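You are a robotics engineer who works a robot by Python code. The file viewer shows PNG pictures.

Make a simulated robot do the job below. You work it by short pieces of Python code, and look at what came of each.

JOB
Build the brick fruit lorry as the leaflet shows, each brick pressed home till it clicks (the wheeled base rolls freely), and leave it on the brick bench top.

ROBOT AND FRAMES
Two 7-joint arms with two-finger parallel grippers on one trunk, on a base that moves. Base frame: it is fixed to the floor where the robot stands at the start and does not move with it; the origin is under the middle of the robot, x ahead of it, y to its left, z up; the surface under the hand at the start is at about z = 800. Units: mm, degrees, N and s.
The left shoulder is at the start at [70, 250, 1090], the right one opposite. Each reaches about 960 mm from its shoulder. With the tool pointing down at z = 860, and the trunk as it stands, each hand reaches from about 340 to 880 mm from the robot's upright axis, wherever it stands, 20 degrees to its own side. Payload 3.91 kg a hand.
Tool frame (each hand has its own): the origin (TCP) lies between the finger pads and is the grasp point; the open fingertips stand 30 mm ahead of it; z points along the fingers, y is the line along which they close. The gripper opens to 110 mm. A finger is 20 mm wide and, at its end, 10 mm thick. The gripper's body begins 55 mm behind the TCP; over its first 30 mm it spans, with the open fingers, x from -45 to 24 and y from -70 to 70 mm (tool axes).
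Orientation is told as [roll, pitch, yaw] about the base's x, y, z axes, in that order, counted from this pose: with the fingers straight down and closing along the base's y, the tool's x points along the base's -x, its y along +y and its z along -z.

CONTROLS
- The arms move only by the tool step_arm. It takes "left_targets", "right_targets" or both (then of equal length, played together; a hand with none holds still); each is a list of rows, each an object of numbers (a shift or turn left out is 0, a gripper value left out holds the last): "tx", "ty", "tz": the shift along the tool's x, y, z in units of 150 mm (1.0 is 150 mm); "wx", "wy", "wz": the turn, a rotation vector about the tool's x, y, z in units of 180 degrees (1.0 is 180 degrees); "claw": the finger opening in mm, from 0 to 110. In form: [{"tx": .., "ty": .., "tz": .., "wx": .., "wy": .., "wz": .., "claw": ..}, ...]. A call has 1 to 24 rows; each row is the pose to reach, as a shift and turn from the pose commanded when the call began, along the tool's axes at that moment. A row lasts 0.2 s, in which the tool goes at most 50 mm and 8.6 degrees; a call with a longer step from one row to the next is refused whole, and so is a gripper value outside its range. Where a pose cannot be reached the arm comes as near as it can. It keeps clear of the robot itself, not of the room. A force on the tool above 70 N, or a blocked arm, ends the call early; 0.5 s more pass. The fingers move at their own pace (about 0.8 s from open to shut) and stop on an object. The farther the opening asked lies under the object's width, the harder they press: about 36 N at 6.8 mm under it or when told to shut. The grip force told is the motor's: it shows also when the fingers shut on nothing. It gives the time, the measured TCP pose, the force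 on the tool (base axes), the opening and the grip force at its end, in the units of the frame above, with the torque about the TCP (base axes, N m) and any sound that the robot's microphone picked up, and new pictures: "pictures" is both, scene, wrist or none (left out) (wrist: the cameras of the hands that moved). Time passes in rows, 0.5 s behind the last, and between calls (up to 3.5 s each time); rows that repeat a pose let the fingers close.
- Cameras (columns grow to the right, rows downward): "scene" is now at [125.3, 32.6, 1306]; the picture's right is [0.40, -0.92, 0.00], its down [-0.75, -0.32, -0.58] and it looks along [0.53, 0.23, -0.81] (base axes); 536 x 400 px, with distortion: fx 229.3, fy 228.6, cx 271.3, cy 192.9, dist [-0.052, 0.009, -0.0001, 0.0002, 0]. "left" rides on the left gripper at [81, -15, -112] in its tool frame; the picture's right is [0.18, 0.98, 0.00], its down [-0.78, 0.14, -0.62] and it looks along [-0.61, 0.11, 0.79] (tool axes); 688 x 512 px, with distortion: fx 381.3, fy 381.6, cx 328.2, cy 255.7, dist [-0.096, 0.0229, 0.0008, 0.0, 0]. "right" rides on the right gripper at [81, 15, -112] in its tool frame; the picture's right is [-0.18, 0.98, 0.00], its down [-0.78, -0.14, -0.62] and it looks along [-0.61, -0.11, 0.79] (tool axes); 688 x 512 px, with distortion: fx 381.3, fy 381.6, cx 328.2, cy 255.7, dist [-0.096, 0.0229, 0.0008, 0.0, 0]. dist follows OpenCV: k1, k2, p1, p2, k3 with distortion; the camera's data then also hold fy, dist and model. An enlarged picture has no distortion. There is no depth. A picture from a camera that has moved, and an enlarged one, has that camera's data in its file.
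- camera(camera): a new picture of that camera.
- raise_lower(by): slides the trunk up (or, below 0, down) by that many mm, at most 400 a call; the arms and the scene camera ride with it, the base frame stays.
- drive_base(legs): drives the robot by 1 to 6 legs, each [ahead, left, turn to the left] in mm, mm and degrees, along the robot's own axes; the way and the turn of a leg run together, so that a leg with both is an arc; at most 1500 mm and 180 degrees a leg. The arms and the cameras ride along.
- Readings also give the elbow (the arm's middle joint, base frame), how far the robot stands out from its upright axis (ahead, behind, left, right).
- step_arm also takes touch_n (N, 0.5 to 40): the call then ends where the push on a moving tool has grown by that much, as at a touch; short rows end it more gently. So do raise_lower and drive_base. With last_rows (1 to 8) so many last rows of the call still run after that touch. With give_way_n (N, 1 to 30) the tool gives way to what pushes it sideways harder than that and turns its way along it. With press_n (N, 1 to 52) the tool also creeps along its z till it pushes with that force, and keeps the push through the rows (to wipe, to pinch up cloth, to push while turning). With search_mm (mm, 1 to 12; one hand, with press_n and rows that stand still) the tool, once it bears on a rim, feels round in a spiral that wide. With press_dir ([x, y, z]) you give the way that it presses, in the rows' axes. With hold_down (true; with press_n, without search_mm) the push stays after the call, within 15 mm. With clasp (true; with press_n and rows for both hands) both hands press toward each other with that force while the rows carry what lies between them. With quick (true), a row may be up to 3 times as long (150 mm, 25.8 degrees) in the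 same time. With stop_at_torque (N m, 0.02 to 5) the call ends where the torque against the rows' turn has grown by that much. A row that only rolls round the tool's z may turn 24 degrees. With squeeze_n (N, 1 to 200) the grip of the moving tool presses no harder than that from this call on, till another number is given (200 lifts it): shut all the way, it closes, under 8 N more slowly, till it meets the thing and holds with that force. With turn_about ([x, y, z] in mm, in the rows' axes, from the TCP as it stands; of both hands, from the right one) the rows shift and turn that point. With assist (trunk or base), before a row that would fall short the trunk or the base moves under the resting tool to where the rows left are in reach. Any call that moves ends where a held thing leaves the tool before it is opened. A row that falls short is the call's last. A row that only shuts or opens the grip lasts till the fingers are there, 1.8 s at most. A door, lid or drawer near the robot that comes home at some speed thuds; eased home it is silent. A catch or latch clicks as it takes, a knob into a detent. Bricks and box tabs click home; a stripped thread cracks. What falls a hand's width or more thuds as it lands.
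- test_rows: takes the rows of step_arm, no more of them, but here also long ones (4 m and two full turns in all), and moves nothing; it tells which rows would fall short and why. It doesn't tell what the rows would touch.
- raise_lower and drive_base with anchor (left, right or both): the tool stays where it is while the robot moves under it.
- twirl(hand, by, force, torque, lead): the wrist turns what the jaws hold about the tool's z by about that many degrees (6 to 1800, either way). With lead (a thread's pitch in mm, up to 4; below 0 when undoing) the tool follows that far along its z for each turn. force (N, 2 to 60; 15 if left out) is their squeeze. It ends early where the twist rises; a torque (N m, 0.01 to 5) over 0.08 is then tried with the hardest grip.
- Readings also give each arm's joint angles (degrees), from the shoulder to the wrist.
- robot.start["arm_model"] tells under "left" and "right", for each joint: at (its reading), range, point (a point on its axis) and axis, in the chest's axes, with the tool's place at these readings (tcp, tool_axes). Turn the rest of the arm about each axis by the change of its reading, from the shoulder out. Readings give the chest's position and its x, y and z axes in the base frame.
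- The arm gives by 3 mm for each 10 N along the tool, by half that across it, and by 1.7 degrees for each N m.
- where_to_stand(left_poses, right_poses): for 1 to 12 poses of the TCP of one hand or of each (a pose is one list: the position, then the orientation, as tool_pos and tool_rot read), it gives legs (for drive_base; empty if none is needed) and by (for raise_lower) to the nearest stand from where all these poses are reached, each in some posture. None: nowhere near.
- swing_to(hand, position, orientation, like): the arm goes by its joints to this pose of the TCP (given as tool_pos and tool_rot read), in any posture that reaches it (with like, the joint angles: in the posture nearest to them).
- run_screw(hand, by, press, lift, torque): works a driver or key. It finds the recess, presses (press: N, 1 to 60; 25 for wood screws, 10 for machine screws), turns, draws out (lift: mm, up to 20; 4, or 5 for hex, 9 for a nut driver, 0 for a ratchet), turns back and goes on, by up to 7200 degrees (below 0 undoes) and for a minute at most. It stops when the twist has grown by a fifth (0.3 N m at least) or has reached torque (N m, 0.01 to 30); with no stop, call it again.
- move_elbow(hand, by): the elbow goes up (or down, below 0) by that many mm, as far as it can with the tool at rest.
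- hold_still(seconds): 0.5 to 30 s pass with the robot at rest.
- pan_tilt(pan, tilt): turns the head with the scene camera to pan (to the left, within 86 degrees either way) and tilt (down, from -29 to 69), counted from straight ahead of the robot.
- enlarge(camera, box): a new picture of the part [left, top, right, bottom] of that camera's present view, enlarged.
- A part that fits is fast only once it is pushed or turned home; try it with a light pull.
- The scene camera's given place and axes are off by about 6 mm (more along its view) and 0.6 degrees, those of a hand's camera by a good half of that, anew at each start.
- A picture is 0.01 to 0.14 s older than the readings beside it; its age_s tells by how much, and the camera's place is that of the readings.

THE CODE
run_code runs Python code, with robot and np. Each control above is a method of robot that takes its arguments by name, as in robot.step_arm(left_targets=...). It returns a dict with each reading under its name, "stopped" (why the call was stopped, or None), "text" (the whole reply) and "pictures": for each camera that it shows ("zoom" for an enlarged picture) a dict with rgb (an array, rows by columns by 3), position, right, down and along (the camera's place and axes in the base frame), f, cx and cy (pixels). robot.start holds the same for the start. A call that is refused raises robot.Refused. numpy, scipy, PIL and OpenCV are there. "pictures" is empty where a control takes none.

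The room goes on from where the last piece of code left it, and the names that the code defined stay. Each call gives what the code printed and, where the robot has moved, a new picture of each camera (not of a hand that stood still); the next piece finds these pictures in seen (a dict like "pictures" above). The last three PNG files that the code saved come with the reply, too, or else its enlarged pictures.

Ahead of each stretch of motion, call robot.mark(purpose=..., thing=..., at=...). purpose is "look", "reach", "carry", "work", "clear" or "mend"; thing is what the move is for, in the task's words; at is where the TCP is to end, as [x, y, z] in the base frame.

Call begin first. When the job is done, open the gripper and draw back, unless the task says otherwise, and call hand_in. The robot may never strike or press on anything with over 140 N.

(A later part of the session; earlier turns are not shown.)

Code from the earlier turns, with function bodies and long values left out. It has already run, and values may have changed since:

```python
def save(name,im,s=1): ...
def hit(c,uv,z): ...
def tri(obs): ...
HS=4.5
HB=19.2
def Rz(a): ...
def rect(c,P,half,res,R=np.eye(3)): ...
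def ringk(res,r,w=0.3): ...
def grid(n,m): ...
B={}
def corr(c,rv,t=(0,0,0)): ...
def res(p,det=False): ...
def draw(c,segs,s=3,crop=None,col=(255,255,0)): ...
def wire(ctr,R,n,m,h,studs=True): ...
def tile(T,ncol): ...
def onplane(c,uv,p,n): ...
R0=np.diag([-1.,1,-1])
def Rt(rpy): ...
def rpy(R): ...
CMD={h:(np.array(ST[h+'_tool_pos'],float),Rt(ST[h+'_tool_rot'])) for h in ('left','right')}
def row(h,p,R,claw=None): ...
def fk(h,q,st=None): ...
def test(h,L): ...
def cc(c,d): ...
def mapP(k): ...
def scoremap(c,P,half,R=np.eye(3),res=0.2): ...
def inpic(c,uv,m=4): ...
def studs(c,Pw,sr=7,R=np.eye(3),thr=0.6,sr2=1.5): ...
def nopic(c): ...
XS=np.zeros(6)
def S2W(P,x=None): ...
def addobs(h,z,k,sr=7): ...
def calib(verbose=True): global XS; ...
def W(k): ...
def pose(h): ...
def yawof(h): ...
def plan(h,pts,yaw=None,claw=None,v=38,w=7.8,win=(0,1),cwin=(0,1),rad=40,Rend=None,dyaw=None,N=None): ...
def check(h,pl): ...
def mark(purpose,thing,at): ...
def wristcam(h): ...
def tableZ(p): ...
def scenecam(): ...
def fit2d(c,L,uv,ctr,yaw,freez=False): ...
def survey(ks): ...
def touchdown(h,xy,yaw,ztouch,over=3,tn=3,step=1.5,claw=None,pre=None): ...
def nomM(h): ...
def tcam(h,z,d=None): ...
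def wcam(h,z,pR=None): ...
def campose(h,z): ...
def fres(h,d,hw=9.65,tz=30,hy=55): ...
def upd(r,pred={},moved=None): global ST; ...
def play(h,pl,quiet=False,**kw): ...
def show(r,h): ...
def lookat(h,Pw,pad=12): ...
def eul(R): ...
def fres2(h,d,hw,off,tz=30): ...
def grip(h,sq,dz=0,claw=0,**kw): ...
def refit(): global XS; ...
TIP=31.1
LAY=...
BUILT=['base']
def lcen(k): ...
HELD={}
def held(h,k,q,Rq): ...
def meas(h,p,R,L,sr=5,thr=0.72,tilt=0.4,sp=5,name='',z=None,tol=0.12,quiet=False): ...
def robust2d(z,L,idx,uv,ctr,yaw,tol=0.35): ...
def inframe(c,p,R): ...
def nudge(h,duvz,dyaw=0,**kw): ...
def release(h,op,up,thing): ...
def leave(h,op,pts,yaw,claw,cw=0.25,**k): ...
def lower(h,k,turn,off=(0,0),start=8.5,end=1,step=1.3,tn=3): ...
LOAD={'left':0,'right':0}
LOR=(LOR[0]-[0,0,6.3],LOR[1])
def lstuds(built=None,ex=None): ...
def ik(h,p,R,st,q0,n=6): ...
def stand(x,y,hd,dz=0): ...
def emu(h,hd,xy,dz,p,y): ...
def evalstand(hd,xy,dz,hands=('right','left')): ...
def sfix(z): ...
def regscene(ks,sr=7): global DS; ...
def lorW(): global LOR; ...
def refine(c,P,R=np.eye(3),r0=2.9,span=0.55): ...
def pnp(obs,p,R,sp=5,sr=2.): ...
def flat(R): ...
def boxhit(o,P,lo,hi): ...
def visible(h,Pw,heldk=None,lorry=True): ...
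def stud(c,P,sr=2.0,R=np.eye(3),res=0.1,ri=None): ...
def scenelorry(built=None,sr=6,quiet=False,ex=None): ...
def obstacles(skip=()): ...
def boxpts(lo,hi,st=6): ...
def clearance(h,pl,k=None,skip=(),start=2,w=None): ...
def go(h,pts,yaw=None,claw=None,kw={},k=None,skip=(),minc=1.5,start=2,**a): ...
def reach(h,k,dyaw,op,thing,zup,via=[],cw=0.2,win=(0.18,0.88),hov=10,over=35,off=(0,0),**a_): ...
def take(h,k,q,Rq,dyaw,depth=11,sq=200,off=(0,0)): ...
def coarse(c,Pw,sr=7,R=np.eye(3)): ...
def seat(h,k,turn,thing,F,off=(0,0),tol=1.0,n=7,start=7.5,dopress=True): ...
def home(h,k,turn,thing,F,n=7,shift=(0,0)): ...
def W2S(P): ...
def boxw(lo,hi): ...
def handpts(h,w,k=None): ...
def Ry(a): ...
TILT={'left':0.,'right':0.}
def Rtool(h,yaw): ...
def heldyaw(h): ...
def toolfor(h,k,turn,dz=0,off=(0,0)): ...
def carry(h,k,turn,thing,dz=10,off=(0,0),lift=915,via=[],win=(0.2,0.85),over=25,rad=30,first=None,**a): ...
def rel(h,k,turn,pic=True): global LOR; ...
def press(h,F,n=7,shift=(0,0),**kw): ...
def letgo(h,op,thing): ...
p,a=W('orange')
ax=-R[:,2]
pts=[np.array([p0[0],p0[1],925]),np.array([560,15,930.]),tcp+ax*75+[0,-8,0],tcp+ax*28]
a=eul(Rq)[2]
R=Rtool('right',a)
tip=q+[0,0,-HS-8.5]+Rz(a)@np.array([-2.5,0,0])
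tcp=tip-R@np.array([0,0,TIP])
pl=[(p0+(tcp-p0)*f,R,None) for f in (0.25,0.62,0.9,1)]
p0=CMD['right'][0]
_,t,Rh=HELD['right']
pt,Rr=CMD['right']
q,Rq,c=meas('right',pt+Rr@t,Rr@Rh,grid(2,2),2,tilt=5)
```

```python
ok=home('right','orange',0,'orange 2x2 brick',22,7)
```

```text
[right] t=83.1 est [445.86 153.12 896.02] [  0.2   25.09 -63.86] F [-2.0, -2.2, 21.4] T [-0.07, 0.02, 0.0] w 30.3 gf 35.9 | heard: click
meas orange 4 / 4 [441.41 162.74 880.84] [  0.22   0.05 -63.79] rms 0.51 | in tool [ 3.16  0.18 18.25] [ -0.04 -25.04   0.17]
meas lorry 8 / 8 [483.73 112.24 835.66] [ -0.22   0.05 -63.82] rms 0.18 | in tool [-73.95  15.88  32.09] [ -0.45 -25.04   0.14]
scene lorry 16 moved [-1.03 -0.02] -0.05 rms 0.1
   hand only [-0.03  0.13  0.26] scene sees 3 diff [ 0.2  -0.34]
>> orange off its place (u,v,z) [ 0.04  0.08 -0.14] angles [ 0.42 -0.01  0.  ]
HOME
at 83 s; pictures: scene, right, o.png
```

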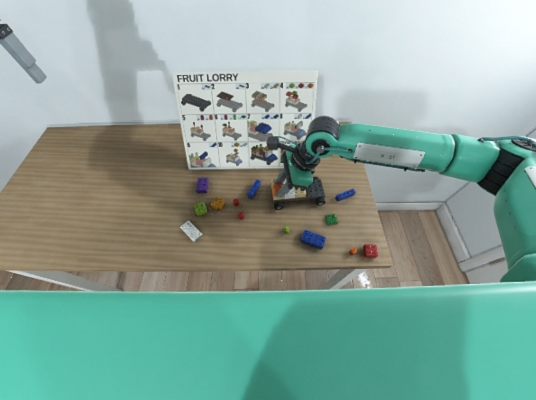

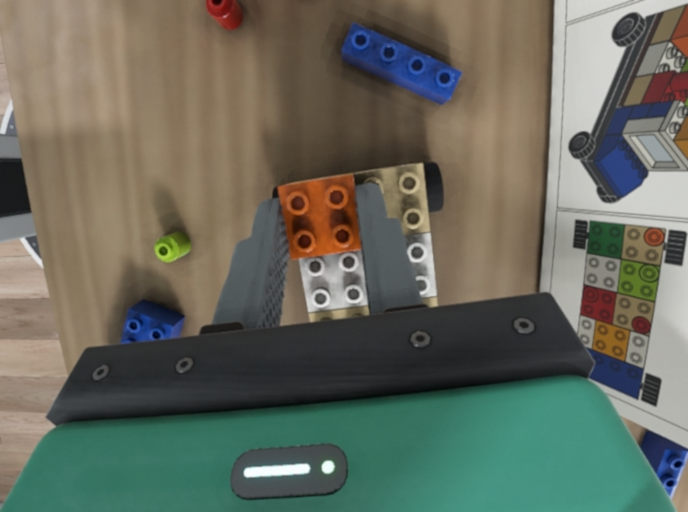

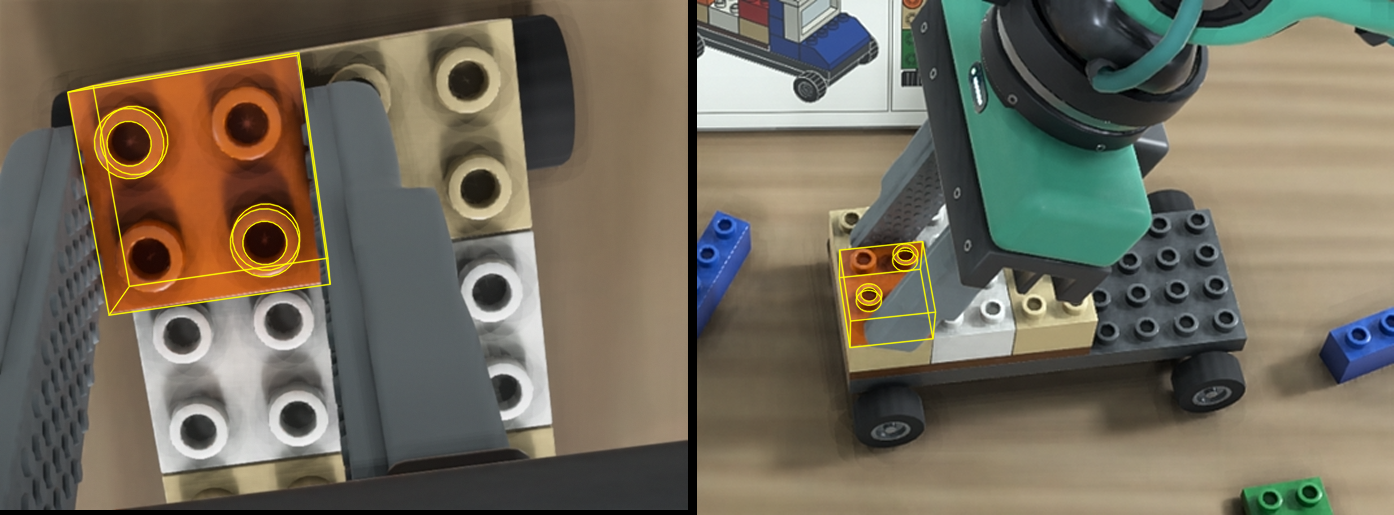

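```python
letgo('right',40,'orange 2x2 brick'); scenelorry(); lorW(); TILT['right']=0.
q,Rq=reach('right','lime',0,44,'lime 2x2 brick',940)
r=take('right','lime',q,Rq,0)
```

```text
[right] t=84.8 est [446.04 152.8  893.56] [  0.21  24.99 -63.85] F [0.4, 0.0, -0.3] T [-0.03, -0.01, 0.01] w 40.2 gf 0.0 | 
scene lorry 17 moved [0.7  0.15] 0.01 rms 0.12
clearance (mm,row of 10) {'lime': (13.7, 9)}
[right] t=87.8 est [334.68 376.13 863.18] [ -0.04   0.04 -45.17] F [-0.1, -0.3, 0.2] T [0.01, 0.01, -0.01] w 44.2 gf 0.0 | 
meas lime 4 / 4 [334.04 377.57 822.15] [ -0.12  -0.08 -44.92] rms 0.54 | in tool [ 1.44  0.6  41.03] [-0.08 -0.13  0.25]
   vs map [-0.63  1.07 -0.1 ] 0.2
clearance (mm,row of 4) {'lime': (5.8, 3)}
[right] t=89.9 est [333.96 377.43 837.91] [  0.    -0.08 -44.89] F [0.1, -0.3, 0.8] T [-0.01, 0.02, -0.01] w 30.6 gf 35.5 | 
meas lime 4 / 4 [334.28 377.14 821.97] [  0.07  -0.15 -45.28] rms 0.55 | in tool [-0.41  0.01 15.94] [ 0.07 -0.07 -0.39]
at 90 s; pictures: scene, right, o.png
```

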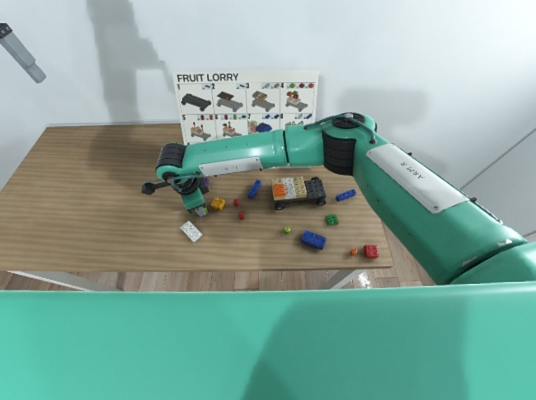

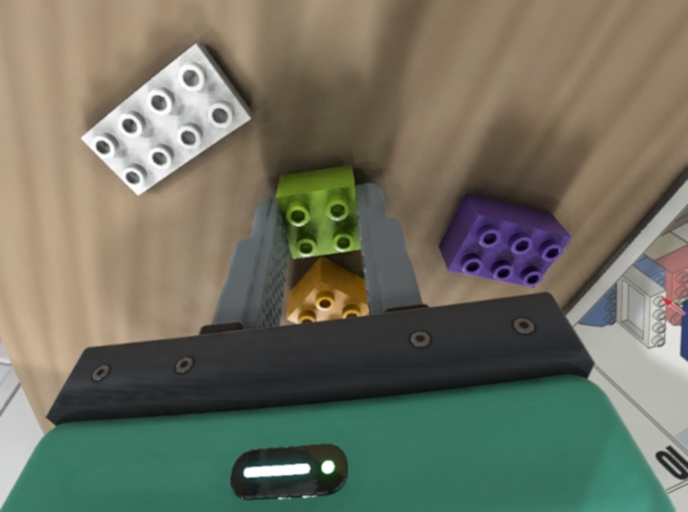

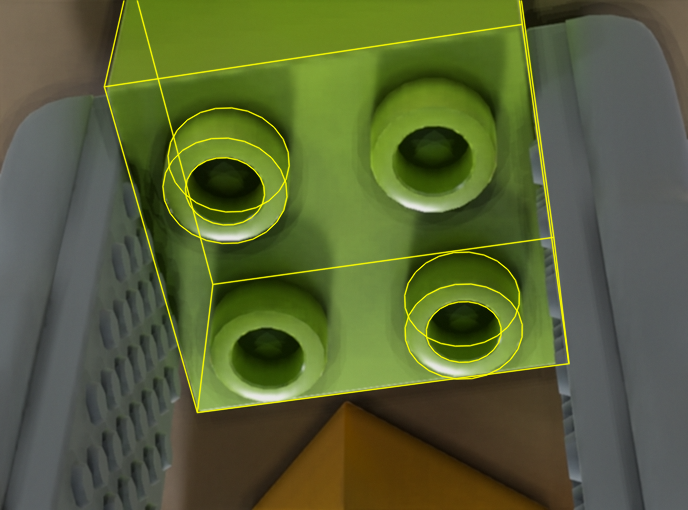

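```python
scenelorry(); lorW()
r=carry('right','lime',0,'lime 2x2 brick',10,(2,3.5),lift=930,over=30,rad=25)
d,an=rel('right','lime',0)
assert np.abs(d[:2]-[2,3.5]).max()<3.5
ok=seat('right','lime',0,'lime 2x2 brick',22,(0.1,0.1))
```

```text
scene lorry 38 moved [0.25 0.1 ] -0.04 rms 0.1
place rot [  0.    0.  -63.5]
clearance (mm,row of 12) {'orange': (4.0, 11), 'white': (5.5, 11), 'tanB': (5.6, 11), 'tanA': (7.6, 11)}
[right] t=92.8 est [488.35 146.94 905.54] [ -0.04   0.08 -63.58] F [-0.3, 0.0, -1.2] T [0.0, 0.0, 0.01] w 30.6 gf 35.8 | 
meas lime 4 / 4 [488.62 146.45 889.41] [ -0.07   0.01 -63.97] rms 0.27 | in tool [-0.58  0.04 16.13] [-0.02 -0.07 -0.39]
meas lorry 19 / 21 [483.64 112.36 834.95] [ -0.33  -0.06 -63.83] rms 0.18 | in tool [-28.97 -19.55  70.56] [-0.29 -0.14 -0.25]
scene lorry 32 moved [-0.11 -0.01] 0.02 rms 0.12
>> lime off its place (u,v,z) [3.65 3.18 9.8 ] angles [ 0.27  0.06 -0.13]
[right] t=94.5 est [484.17 148.61 899.32] [ -0.02   0.08 -63.51] F [0.2, 0.8, -0.6] T [0.0, -0.01, 0.01] w 30.6 gf 36.2 | stopped in row 6 (right hand): the force on the tool changed by as much as was asked; the commanded pose now lies on the row's line, as far along as the tool got
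meas lime 4 / 4 [484.44 148.19 883.25] [ -0.02  -0.01 -63.94] rms 0.31 | in tool [-0.52  0.06 16.06] [ 0.   -0.09 -0.43]
meas lorry 16 / 16 [483.6  112.15 834.78] [ -0.37  -0.04 -63.75] rms 0.2 | in tool [-32.47 -16.75  64.49] [-0.35 -0.12 -0.25]
scene lorry 33 moved [-0.06 -0.1 ] 0.01 rms 0.13
>> lime off its place (u,v,z) [0.08 0.38 3.8 ] angles [ 0.35  0.03 -0.19]
[right] t=96.0 est [483.95 149.28 896.37] [ -0.08   0.13 -63.53] F [-5.0, -3.2, 23.4] T [-0.19, 0.19, -0.03] w 30.6 gf 35.5 | heard: click
meas lime 4 / 4 [484.2  148.76 880.16] [ -0.11   0.06 -63.91] rms 0.23 | in tool [-0.62  0.02 16.21] [-0.03 -0.06 -0.38]
meas lorry 16 / 16 [483.46 113.32 835.81] [ -0.31   0.   -63.94] rms 0.21 | in tool [-32.11 -16.38  60.51] [-0.23 -0.12 -0.41]
scene lorry 31 moved [-1.62  0.33] -0.15 rms 0.13
>> lime off its place (u,v,z) [ 0.49 -0.   -0.37] angles [0.2  0.06 0.02]
HOME
at 96 s; pictures: scene, right, o.png
```

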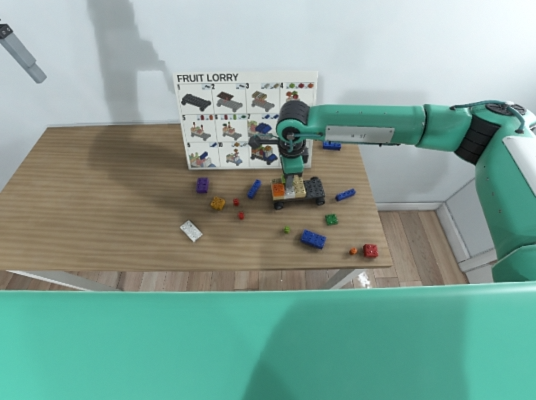

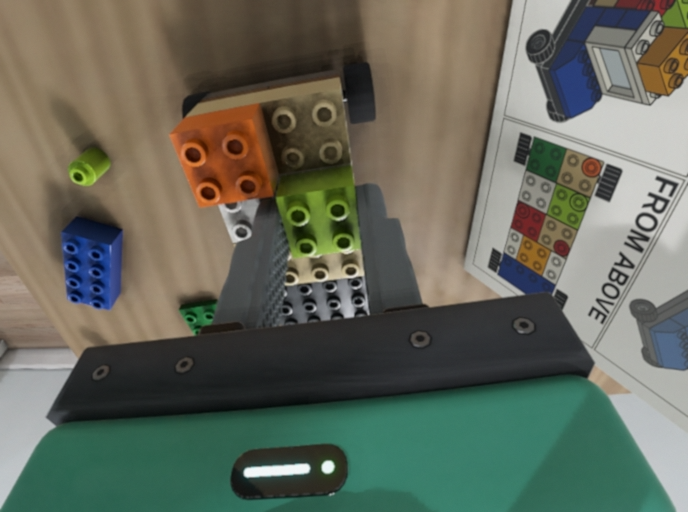

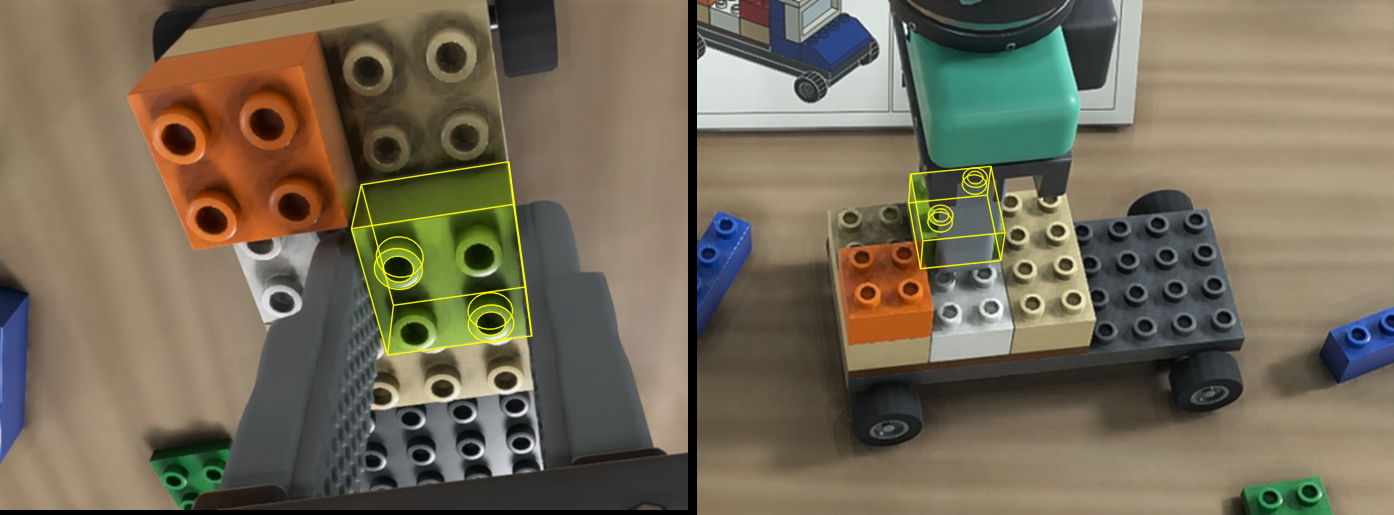

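```python
letgo('right',39,'lime 2x2 brick'); scenelorry(); lorW()
q,Rq=reach('right','red',0,44,'red 2x2 brick',942)
r=take('right','red',q,Rq,0)
```

```text
[right] t=97.1 est [484.46 149.22 895.38] [  0.01   0.12 -63.55] F [0.3, 0.0, -0.3] T [0.02, -0.01, -0.02] w 39.5 gf 0.0 | 
scene lorry 29 moved [ 1.25 -0.09] -0.0 rms 0.12
clearance (mm,row of 12) {'red': (13.7, 11)}
[right] t=99.9 est [ 369.56 -132.63  864.72] [ -0.01  -0.03 -75.07] F [1.0, -0.1, 0.0] T [0.03, -0.02, 0.0] w 44.4 gf 0.1 | 
meas red 4 / 4 [ 368.31 -129.86  821.59] [ -0.03   0.01 -75.4 ] rms 0.11 | in tool [ 3.01 -0.49 43.12] [-0.03  0.04 -0.32]
   vs map [-0.59  0.7  -1.61] -0.2
clearance (mm,row of 4) {'red': (5.8, 3)}
[right] t=102.1 est [ 368.35 -127.45  837.4 ] [ -0.02  -0.06 -75.36] F [-0.1, -0.1, 2.1] T [0.02, 0.0, -0.01] w 30.5 gf 35.4 | 
meas red 4 / 4 [ 368.81 -128.73  822.13] [  0.07  -0.06 -75.66] rms 0.42 | in tool [-1.34  0.13 15.27] [ 0.09  0.   -0.3 ]
at 102 s; pictures: scene, right, o.png
```

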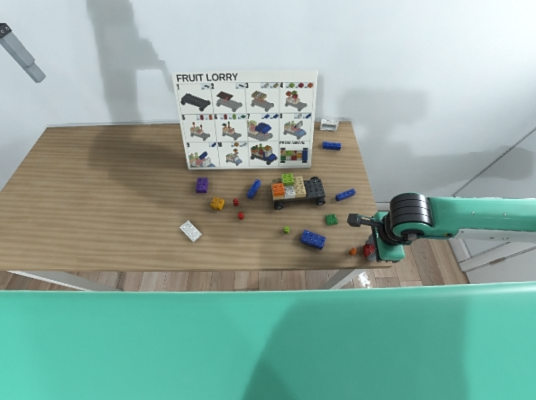

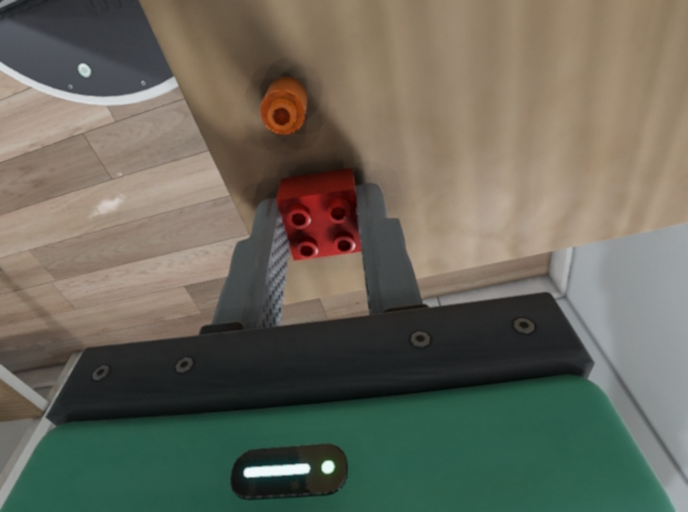

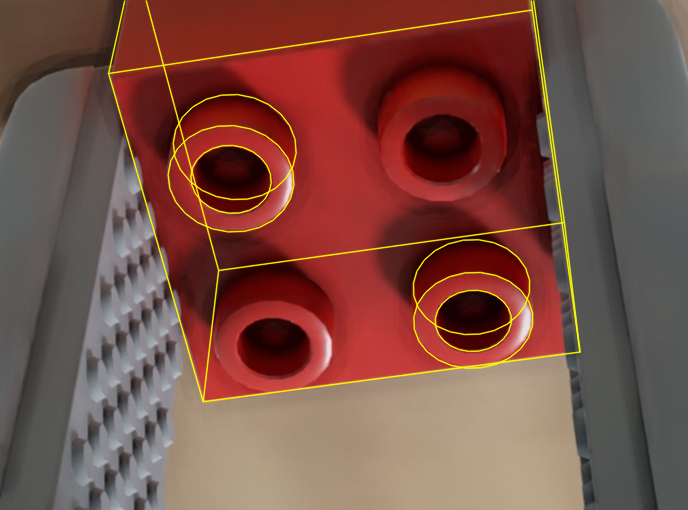

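```python
scenelorry(); lorW()
r=carry('right','red',0,'red 2x2 brick',10,(3,-2.5),lift=915,over=25,rad=30)
d,an=rel('right','red',0)
assert np.abs(d[:2]-[3,-2.5]).max()<3.5
ok=seat('right','red',0,'red 2x2 brick',20,(0.2,-0.1))
```

```text
scene lorry 38 moved [0.02 0.22] -0.0 rms 0.14
place rot [  0.    0.  -63.8]
clearance (mm,row of 11) {'lime': (3.9, 10), 'tanB': (5.5, 10), 'white': (8.4, 10)}
[right] t=104.8 est [468.54 102.53 904.61] [ -0.06  -0.03 -63.7 ] F [0.4, 0.5, -0.3] T [-0.03, 0.01, 0.03] w 30.5 gf 35.6 | 
meas red 4 / 4 [469.3  101.16 889.16] [ -0.    -0.07 -64.06] rms 0.37 | in tool [-1.56  0.09 15.45] [ 0.05 -0.04 -0.36]
meas lorry 14 / 19 [484.88 112.75 835.94] [ -0.33   0.18 -64.18] rms 0.15 | in tool [ 1.96 19.25 68.65] [-0.27  0.21 -0.48]
scene lorry 23 moved [0.11 0.05] -0.04 rms 0.15
>> red off its place (u,v,z) [ 3.49 -3.38  8.32] angles [ 0.32 -0.25  0.12]
[right] t=106.8 est [469.84 106.96 899.09] [  0.07  -0.08 -63.86] F [0.2, -0.6, -2.0] T [0.0, 0.01, 0.01] w 30.5 gf 36.5 | stopped in row 6 (right hand): the force on the tool changed by as much as was asked; the commanded pose now lies on the row's line, as far along as the tool got
meas red 4 / 4 [470.61 105.71 883.8 ] [  0.14  -0.11 -64.22] rms 0.43 | in tool [-1.44  0.12 15.29] [ 0.07 -0.03 -0.36]
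meas lorry 17 / 22 [484.51 112.96 835.83] [ -0.45   0.35 -63.92] rms 0.2 | in tool [-0.98 15.74 63.27] [-0.52  0.43 -0.06]
scene lorry 22 moved [0.65 0.14] 0.01 rms 0.14
>> red off its place (u,v,z) [ 0.12 -0.05  3.04] angles [ 0.59 -0.46 -0.3 ]
[right] t=108.3 est [469.6  106.94 895.38] [  0.06  -0.1  -63.87] F [-4.5, -2.5, 20.4] T [-0.05, 0.13, -0.03] w 30.5 gf 36.3 | heard: click
meas red 4 / 4 [470.4  105.53 879.93] [  0.09  -0.13 -64.21] rms 0.34 | in tool [-1.6   0.08 15.46] [ 0.02 -0.04 -0.35]
meas lorry 15 / 22 [484.37 112.72 835.24] [ -0.37   0.15 -63.96] rms 0.14 | in tool [-1.22 15.74 60.16] [-0.43  0.25 -0.1 ]
scene lorry 24 moved [-1.53 -0.05] 0.01 rms 0.17
>> red off its place (u,v,z) [ 0.21  0.01 -0.21] angles [ 0.45 -0.29 -0.25]
HOME
at 108 s; pictures: scene, right, o.png
```

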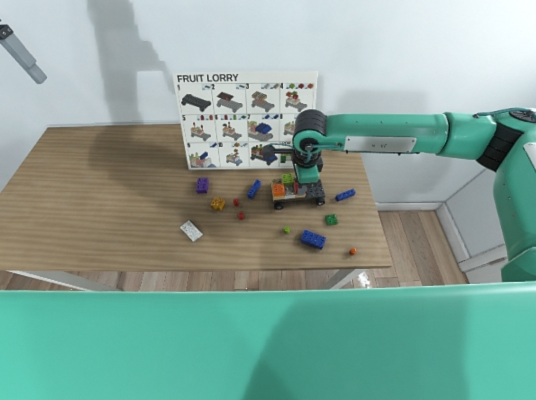

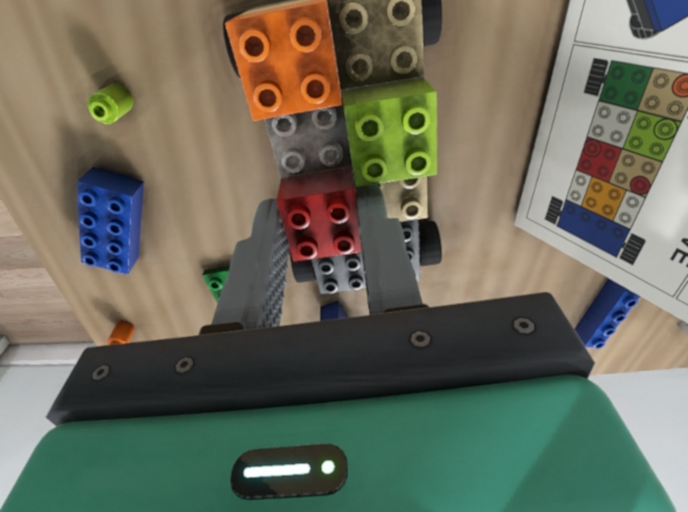

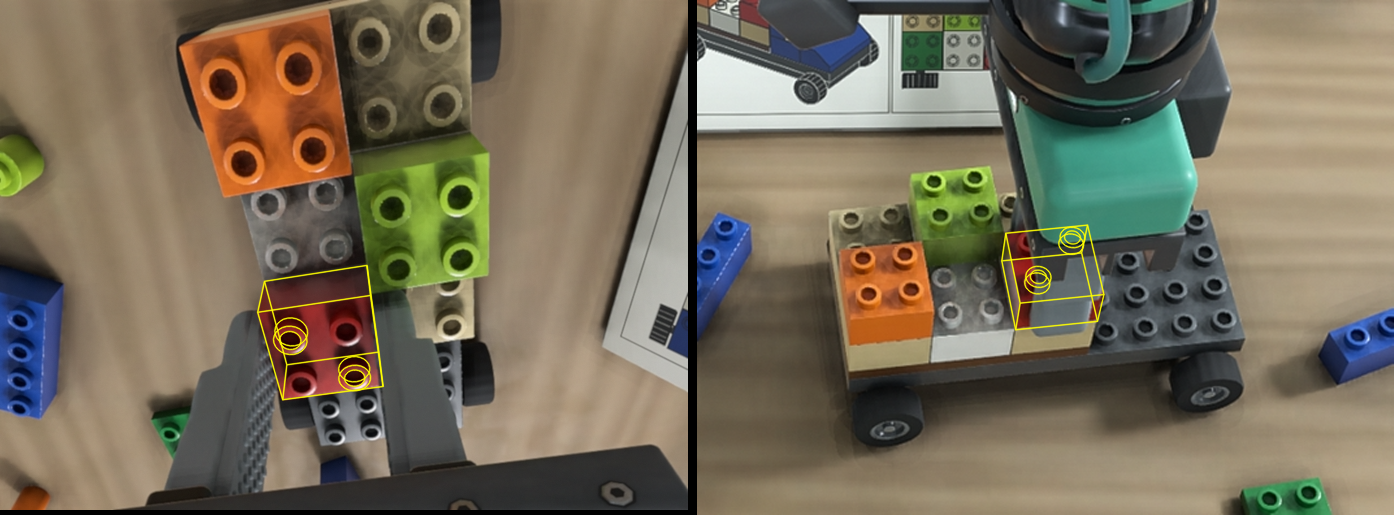

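```python
def zref(h,ks):
    "height error of the present hand pose, from loose bricks in view"
    o=[]
    for k in ks:
        p,a=W(k); b=B[k]; L=grid(b['n'],b['m']); L=L[visible(h,p+L@Rz(a).T)]
        if len(L)<4: continue
        try: q,Rq,c=meas(h,p,Rz(a),L,4,name=k,tilt=0.1,quiet=True)
        except RuntimeError: continue
        if len(meas.last[1])>=4: o.append((k,round(float(q[2]-p[2]),2),round(float(np.linalg.norm((p-CMD[h][0])[:2])))))
    print('zref',o); return np.average([x[1] for x in o],weights=[1/x[2]**2 for x in o]) if o else 0.
def takeround(h,k,q,yaw,refs,depth=11,sq=25):
    R=Rt([0,0,yaw]); tgt=q+[0,0,TIP-HS-depth]; p0=CMD[h][0]
    pl=[(np.array([tgt[0],tgt[1],p0[2]+(tgt[2]-p0[2])*f]),R,None) for f in (0.25,0.62,0.9,1)]
    if clearance(h,pl,None,(k,),0)<1.5: raise RuntimeError('too close')
    r=play(h,pl+[(tgt,R,0)],squeeze_n=sq)
    q=np.array([q[0],q[1],W(k)[0][2]+zref(h,refs)])
    q2,Rq2,c=meas(h,q,Rz(yaw),grid(1,1),3,name=k,tilt=0.1,sp=np.array([3,3,0.05])); held(h,k,q2,Rq2)
    t=np.linspace(0,2*np.pi,50); save('o.png',draw(c,[q2+np.c_[r_*np.cos(t),r_*np.sin(t),0*t+z_] for r_,z_ in ((3,0),(4.7,0),(7.8,-HS),(7.8,-HS-HB))],1.5)); return r
letgo('right',39,'red 2x2 brick'); scenelorry(); lorW()
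B['redrB']['yaw']=-64-XS[2]
q,Rq=reach('right','redrB',0,28,'red round 1x1 brick',940)
r=takeround('right','redrB',q,-64,['amber','wplate','blue1A','purple'])
```

```text
[right] t=109.3 est [469.19 107.06 894.67] [  0.02  -0.1  -63.9 ] F [0.1, -0.3, 0.0] T [0.03, -0.02, -0.03] w 39.4 gf 0.0 | 
scene lorry 21 moved [1.41 0.07] 0.01 rms 0.14
clearance (mm,row of 9) {'orange': (10.7, 3), 'redrB': (13.7, 8)}
[right] t=112.1 est [352.95 249.03 863.96] [ -0.02  -0.05 -63.96] F [0.5, -0.6, 0.5] T [-0.02, 0.0, 0.01] w 28.5 gf 0.1 | 
meas redrB 1 / 1 [351.24 250.67 822.46] [  0.   0. -64.] rms 0.0 | in tool [ 2.26 -0.8  41.5 ] [ 0.02  0.05 -0.04]
   vs map [-1.34  1.27 -0.01] -0.0
clearance (mm,row of 4) {'redrA': (12.2, 3)}
[right] t=114.3 est [351.5  250.49 838.18] [  0.04   0.01 -63.97] F [0.2, 0.2, 0.7] T [0.0, -0.02, -0.01] w 14.3 gf 21.6 | 
zref []
meas redrB 1 / 1 [351.78 250.48 822.47] [  0.   0. -64.] rms 0.0 | in tool [-0.13  0.23 15.7 ] [-0.04 -0.01 -0.03]
at 114 s; pictures: scene, right, o.png
```

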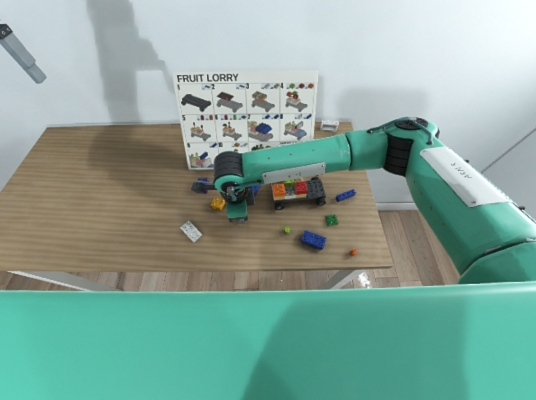

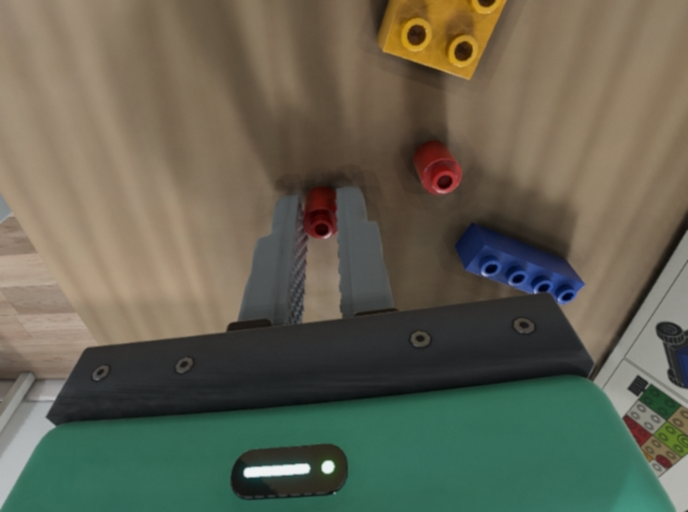

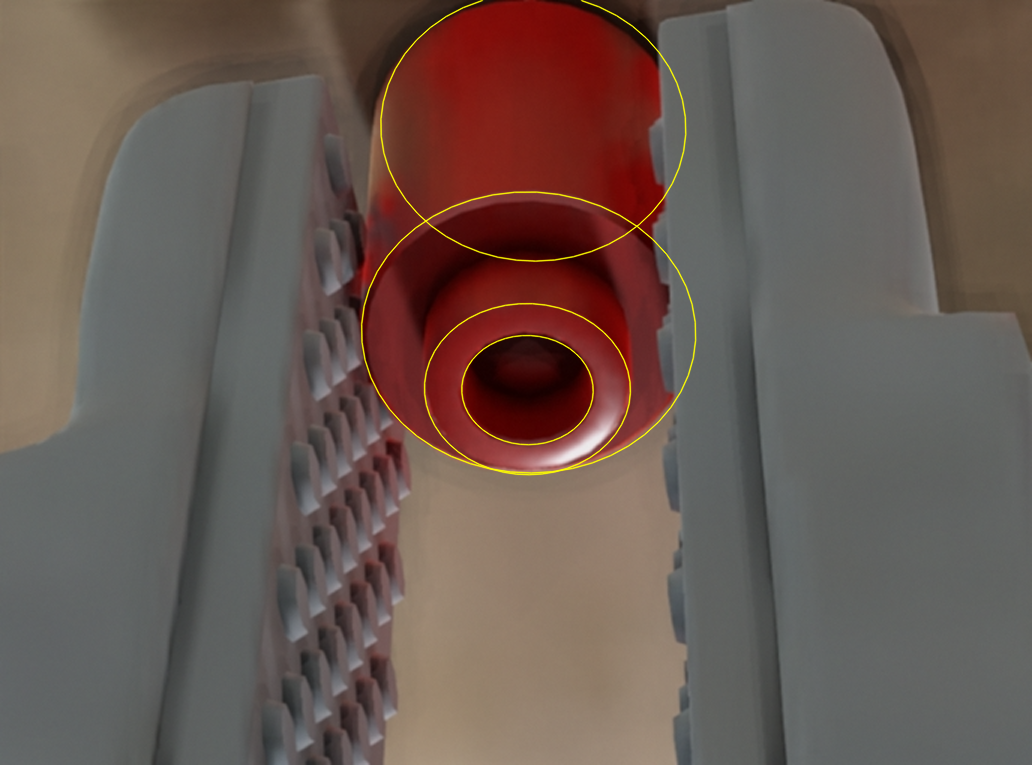

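```python
def zref(h,ks):
    o=[]
    for k in ks:
        p,a=W(k); b=B[k]; L=grid(b['n'],b['m']); L=L[visible(h,p+L@Rz(a).T)]
        if len(L)<2: continue
        try: q,Rq,c=meas(h,p,Rz(a),L,4,name=k,tilt=0.1,quiet=True)
        except RuntimeError: continue
        if len(meas.last[1])>=2: o.append((k,round(float(q[2]-p[2]),2),round(float(np.linalg.norm((p-CMD[h][0])[:2]))),len(meas.last[1])))
    print('zref',o); return np.average([x[1] for x in o],weights=[x[3]/x[2]**2 for x in o]) if o else 0.
dz=zref('right',['amber','blue1A'])
_,t,Rh=HELD['right']; pt,Rr=CMD['right']; q=pt+Rr@t; q[2]=W('redrB')[0][2]+dz*0.7
q2,Rq2,c=meas('right',q,Rz(-64),grid(1,1),3,tilt=0.1,sp=np.array([3,3,0.05])); held('right','redrB',q2,Rq2)
LAY['redrA'],LAY['redrB']=LAY['redrB'],LAY['redrA']; print(LAY['redrB'])
r=carry('right','redrB',0,'red round 1x1 brick',10,(0,0),lift=935,over=32,rad=22)
d,an=rel('right','redrB',0)
assert np.abs(d[:2]).max()<3.5
ok=seat('right','redrB',0,'red round 1x1 brick',8,dopress=False)
```

```text
zref [('amber', -1.07, 86, 2), ('blue1A', -1.97, 104, 2)]
meas  1 / 1 [351.96 249.83 821.47] [  0.   0. -64.] rms 0.0 | in tool [-0.8   0.11 16.71] [-0.04 -0.01 -0.03]
(5, 1, 3, 1, 44.8)
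place rot [  0.   0. -64.]
clearance (mm,row of 11) {'tanB': (5.5, 10), 'red': (6.2, 10), 'lime': (13.2, 10)}
[right] t=116.9 est [509.64 115.68 906.24] [  0.02  -0.01 -63.98] F [0.0, -0.2, 0.4] T [0.0, 0.0, 0.0] w 14.3 gf 21.2 | 
meas redrB 1 / 1 [510.08 115.02 889.53] [  0.02  -0.01 -64.01] rms 0.0 | in tool [-0.79  0.1  16.71] [ 0.    0.   -0.03]
meas lorry 15 / 20 [484.16 112.88 835.27] [ -0.37   0.33 -64.1 ] rms 0.23 | in tool [  8.67 -24.15  70.96] [-0.39  0.34 -0.12]
scene lorry 31 moved [-0.2  -0.03] 0.0 rms 0.15
>> redrB off its place (u,v,z) [ 1.09 -0.1   9.67] angles [ 0.39 -0.34  0.09]
[right] t=118.3 est [509.27 116.69 898.16] [  0.07  -0.02 -64.03] F [0.2, -1.1, 3.1] T [0.01, 0.03, 0.01] w 14.3 gf 21.7 | 
meas redrB 1 / 1 [509.72 116.   881.45] [  0.07  -0.02 -64.06] rms 0.0 | in tool [-0.82  0.08 16.7 ] [ 0.    0.   -0.03]
meas lorry 15 / 20 [483.89 113.17 834.79] [ -0.47   0.08 -64.15] rms 0.14 | in tool [  7.97 -24.43  63.34] [-0.54  0.1  -0.12]
scene lorry 30 moved [-0.55  0.22] 0.01 rms 0.18
>> redrB off its place (u,v,z) [0.65 0.09 2.08] angles [ 0.54 -0.1   0.09]
at 118 s; pictures: scene, right, o.png
```

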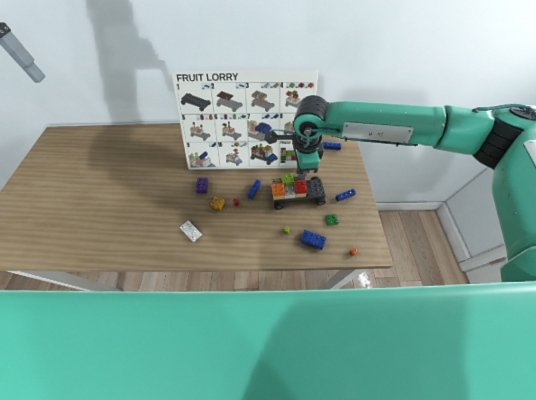

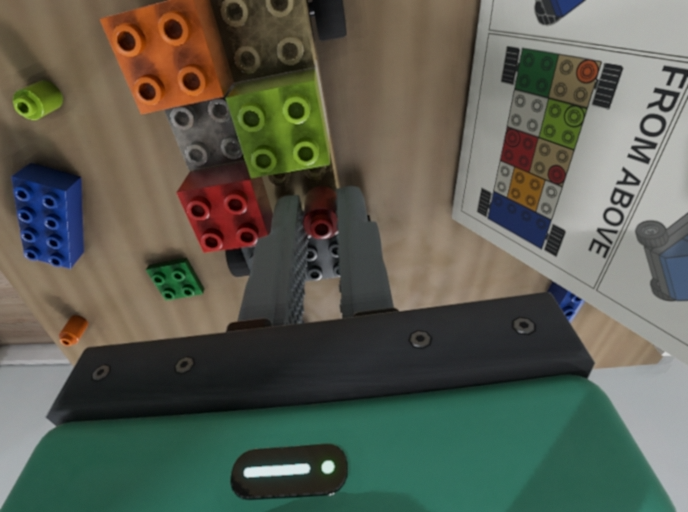

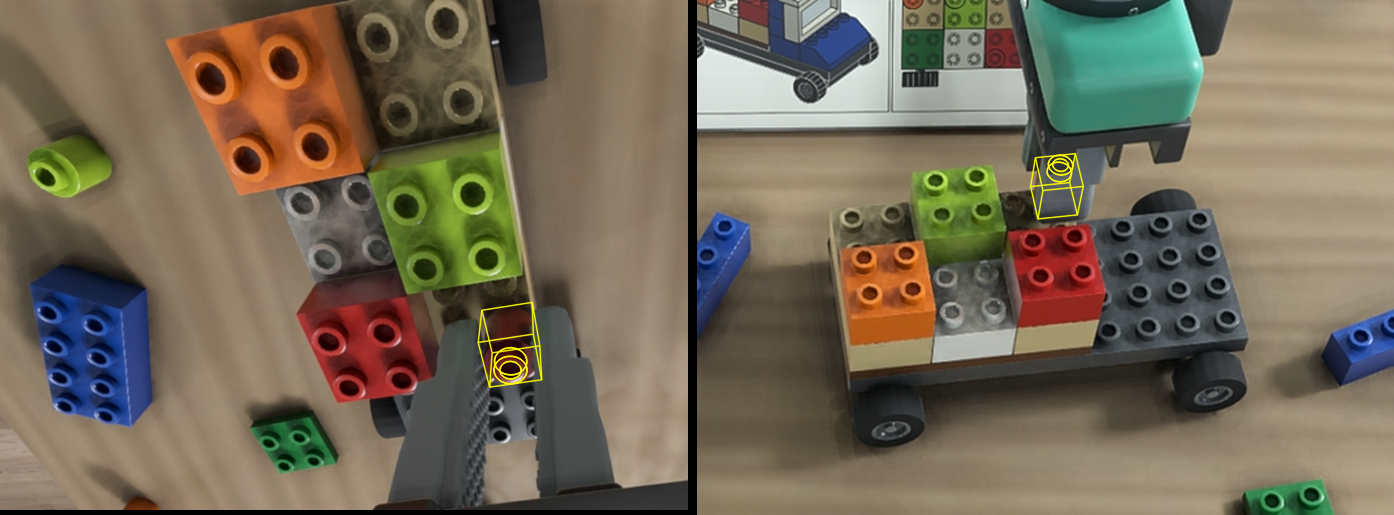

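```python
mark('work','red round 1x1 brick',toolfor('right','redrB',0)[0]); r=press('right',8,6); d,an=rel('right','redrB',0)
```

```text
[right] t=119.8 est [509.53 116.74 895.95] [  0.14   0.   -63.97] F [-1.0, -0.9, 8.8] T [0.02, 0.03, 0.02] w 14.3 gf 21.7 | heard: click
meas redrB 1 / 1 [509.99 116.08 879.25] [  0.14   0.   -63.99] rms 0.0 | in tool [-0.79  0.08 16.71] [-0.    0.   -0.03]
meas lorry 15 / 20 [484.22 113.22 835.54] [ -0.51   0.04 -64.1 ] rms 0.15 | in tool [  7.95 -24.44  60.35] [-0.65  0.04 -0.14]
scene lorry 29 moved [-0.27  0.12] 0.02 rms 0.14
>> redrB off its place (u,v,z) [ 0.66  0.04 -0.88] angles [ 0.65 -0.04  0.11]
at 120 s; pictures: scene, right, o.png
```

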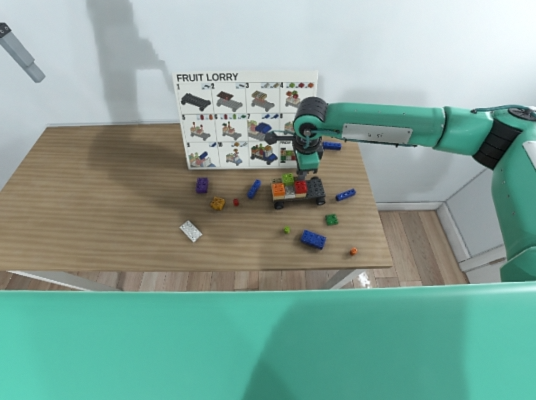

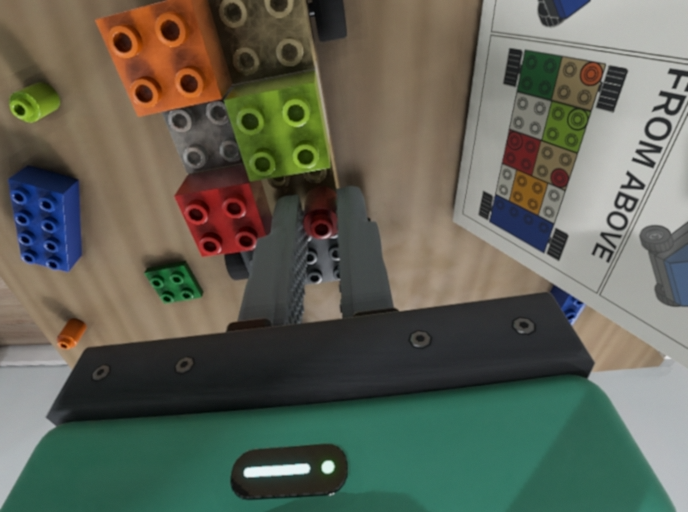

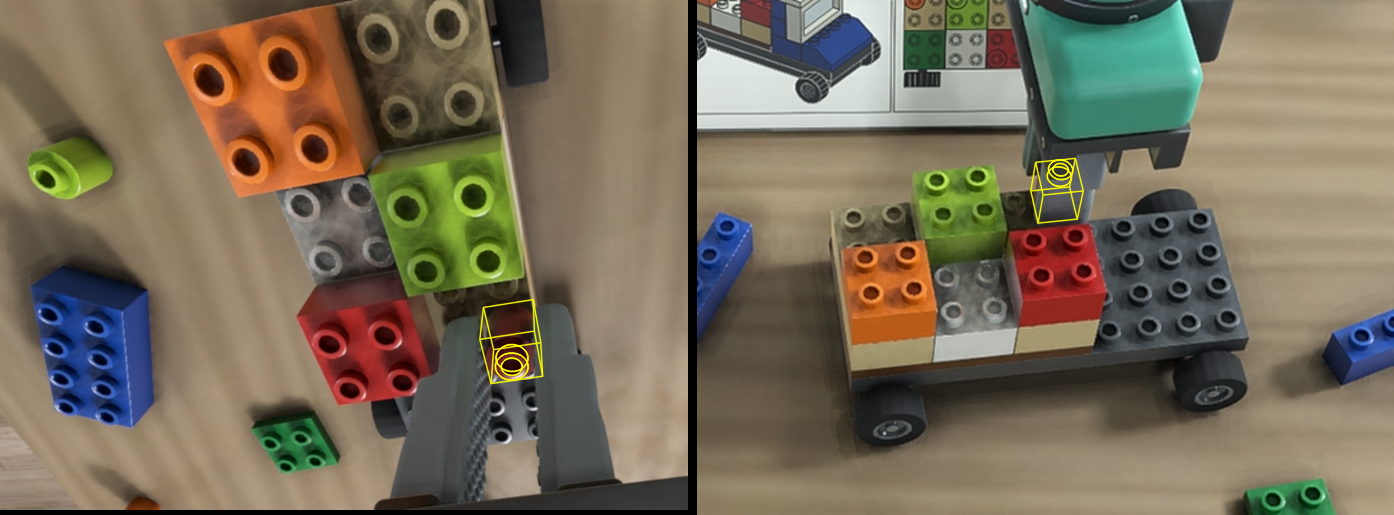

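```python
BUILT.append('redrB')
letgo('right',21,'red round 1x1 brick'); scenelorry(); lorW()
B['oranger']['yaw']=-64-XS[2]
q,Rq=reach('right','oranger',0,28,'orange round 1x1 brick',942,cw=0.25)
r=takeround('right','oranger',q,-64,[])
scenelorry(); lorW()
```

```text
[right] t=120.7 est [509.58 116.43 894.65] [  0.12   0.01 -64.12] F [0.5, -0.6, 0.5] T [-0.01, 0.03, 0.01] w 20.7 gf 0.0 | 
scene lorry 30 moved [ 0.68 -0.03] -0.01 rms 0.15
clearance (mm,row of 11) {'oranger': (13.7, 10)}
[right] t=123.3 est [351.46 -84.31 864.1 ] [ -0.08   0.03 -63.95] F [-0.3, -0.4, 0.4] T [-0.04, -0.02, 0.01] w 27.6 gf 0.0 | 
meas oranger 1 / 1 [351.42 -82.24 823.13] [  0.   0. -64.] rms 0.0 | in tool [ 1.85  0.93 40.97] [ 0.08 -0.03 -0.05]
   vs map [-0.14  1.83 -0.01] -0.0
clearance (mm,row of 4) {}
[right] t=125.0 est [351.6  -82.44 839.13] [ -0.04   0.05 -63.96] F [-1.0, -0.2, 1.3] T [0.01, 0.01, 0.0] w 14.6 gf 22.7 | 
zref []
meas oranger 1 / 1 [351.84 -82.18 823.14] [  0.   0. -64.] rms 0.0 | in tool [ 0.12  0.33 15.98] [ 0.04 -0.05 -0.04]
scene lorry 33 moved [0.06 0.13] 0.01 rms 0.16
at 125 s; pictures: scene, right, o.png
```

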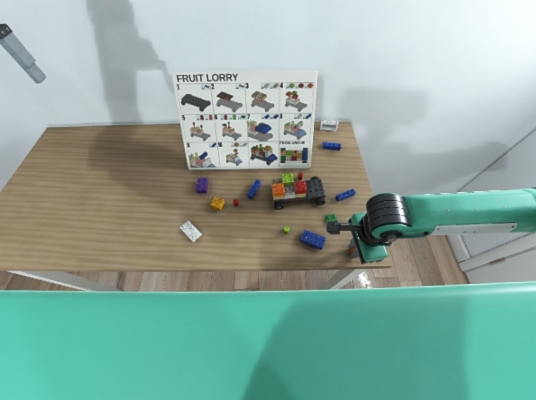

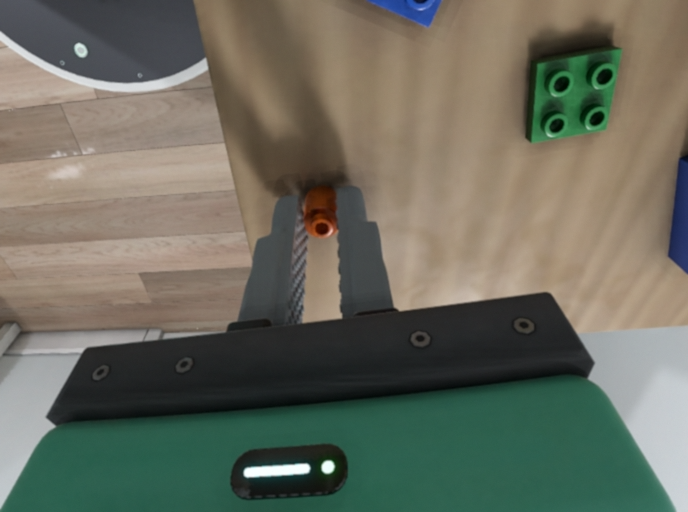

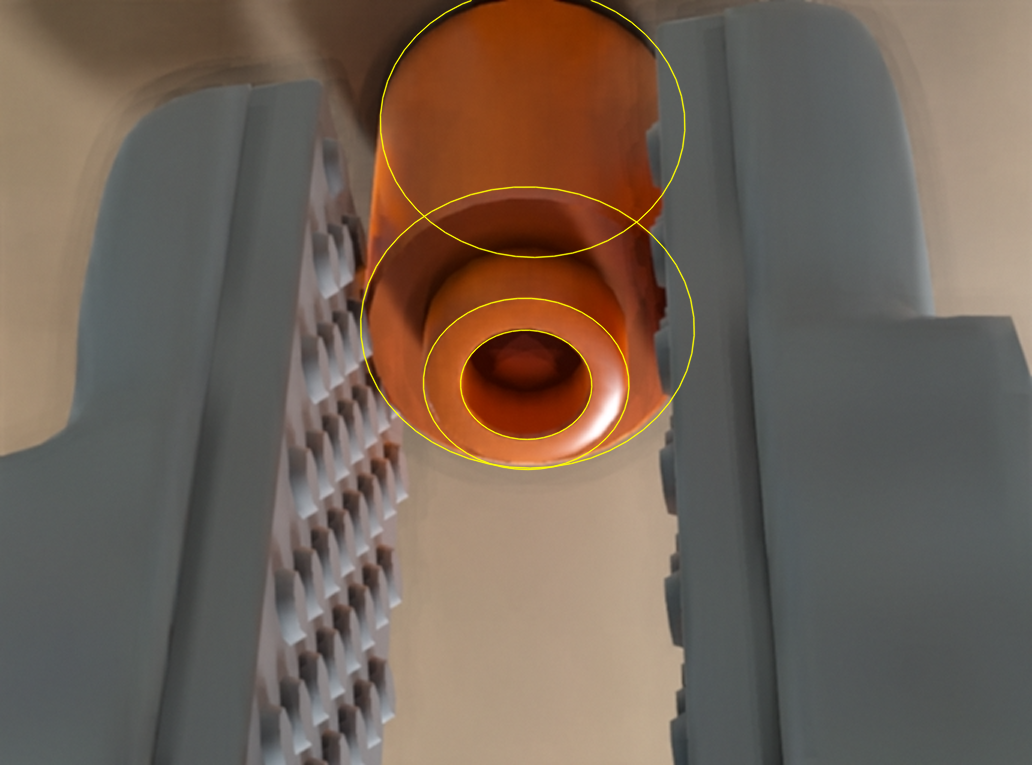

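```python
r=carry('right','oranger',0,'orange round 1x1 brick',10,(0,0),lift=935,over=32,rad=22,kw=dict(squeeze_n=200))
d,an=rel('right','oranger',0)
assert np.abs(d[:2]).max()<3.5
r=lower('right','oranger',0,start=7.5,end=1.5,step=1.0,tn=2)
d,an=rel('right','oranger',0)
```

```text
place rot [  0.   0. -64.]
clearance (mm,row of 13) {'tanA': (5.5, 12), 'orange': (5.9, 12), 'lime': (13.9, 12)}
TEST right hand would fall short: row 3 (row 3: joint 4 at its end (1 is at the shoulder); short by 11.0 mm and 0.0 degrees; another posture of the arm reaches the last pose; with assist the robot looks for a place from which the rows are in reach)
Traceback (most recent call last):
  File "code72", line 2, in <module>
    r=carry('right','oranger',0,'orange round 1x1 brick',10,(0,0),lift=935,over=32,rad=22,kw=dict(squeeze_n=200))
  File "code60", line 11, in carry
    return go(h,pts,Rend=RT,win=win,k=k,rad=rad,**a)
  File "code52", line 55, in go
    if not check(h,pl): raise RuntimeError('not in reach')
                        ^^^^^^^^^^^^^^^^^^^^^^^^^^^^^^^^^^
RuntimeError: not in reach
at 125 s; pictures: scene
```

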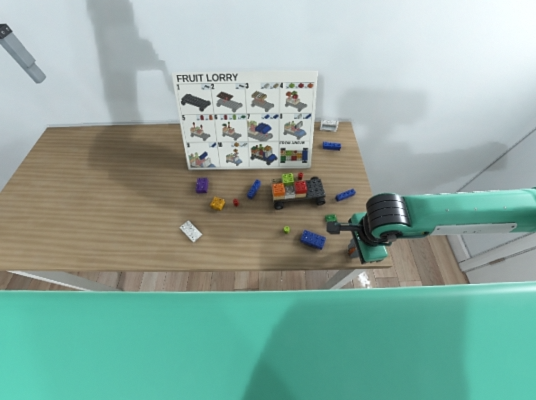

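```python
r=carry('right','oranger',0,'orange round 1x1 brick',10,(0,0),lift=885,via=[np.array([420,60,938.])],over=32,rad=22,kw=dict(squeeze_n=200))
d,an=rel('right','oranger',0)
assert np.abs(d[:2]).max()<3.5
r=lower('right','oranger',0,start=7.5,end=1.5,step=1.0,tn=2)
d,an=rel('right','oranger',0)
```

```text
place rot [  0.   0. -64.]
clearance (mm,row of 12) {'tanA': (5.5, 11), 'orange': (5.9, 11), 'lime': (13.9, 11)}
[right] t=127.8 est [475.78 186.99 905.62] [ -0.     0.01 -63.97] F [0.3, -0.3, -0.6] T [0.02, 0.02, 0.01] w 14.6 gf 22.8 | 
meas oranger 1 / 1 [476.01 187.23 889.64] [ -0.     0.01 -64.01] rms 0.0 | in tool [ 0.12  0.31 15.98] [ 0.    0.   -0.04]
meas lorry 3 / 3 [483.58 112.73 835.37] [ -0.01  -0.21 -63.9 ] rms 0.2 | in tool [-70.17 -25.58  70.23] [-0.01 -0.22  0.07]
scene lorry 29 moved [0.17 0.01] -0.02 rms 0.11
>> oranger off its place (u,v,z) [1.96 1.96 9.72] angles [ 0.01  0.22 -0.11]
[right] t=129.4 est [473.35 187.9  901.61] [ -0.03  -0.01 -63.9 ] F [0.4, -0.3, 0.2] T [0.03, -0.02, -0.01] w 14.6 gf 22.3 | stopped in row 6 (right hand): the force on the tool changed by as much as was asked; the commanded pose now lies on the row's line, as far along as the tool got
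meas oranger 1 / 1 [473.58 188.14 885.63] [ -0.03  -0.01 -63.94] rms 0.0 | in tool [ 0.12  0.32 15.98] [-0.    0.   -0.04]
meas lorry 3 / 3 [485.14 112.85 835.66] [  0.21  -0.07 -64.04] rms 0.27 | in tool [-72.58 -22.4   65.97] [ 0.24 -0.07 -0.14]
scene lorry 28 moved [0.03 0.04] -0.0 rms 0.13
>> oranger off its place (u,v,z) [-0.69 -1.24  5.18] angles [-0.24  0.07  0.09]
at 129 s; pictures: scene, right, o.png
```

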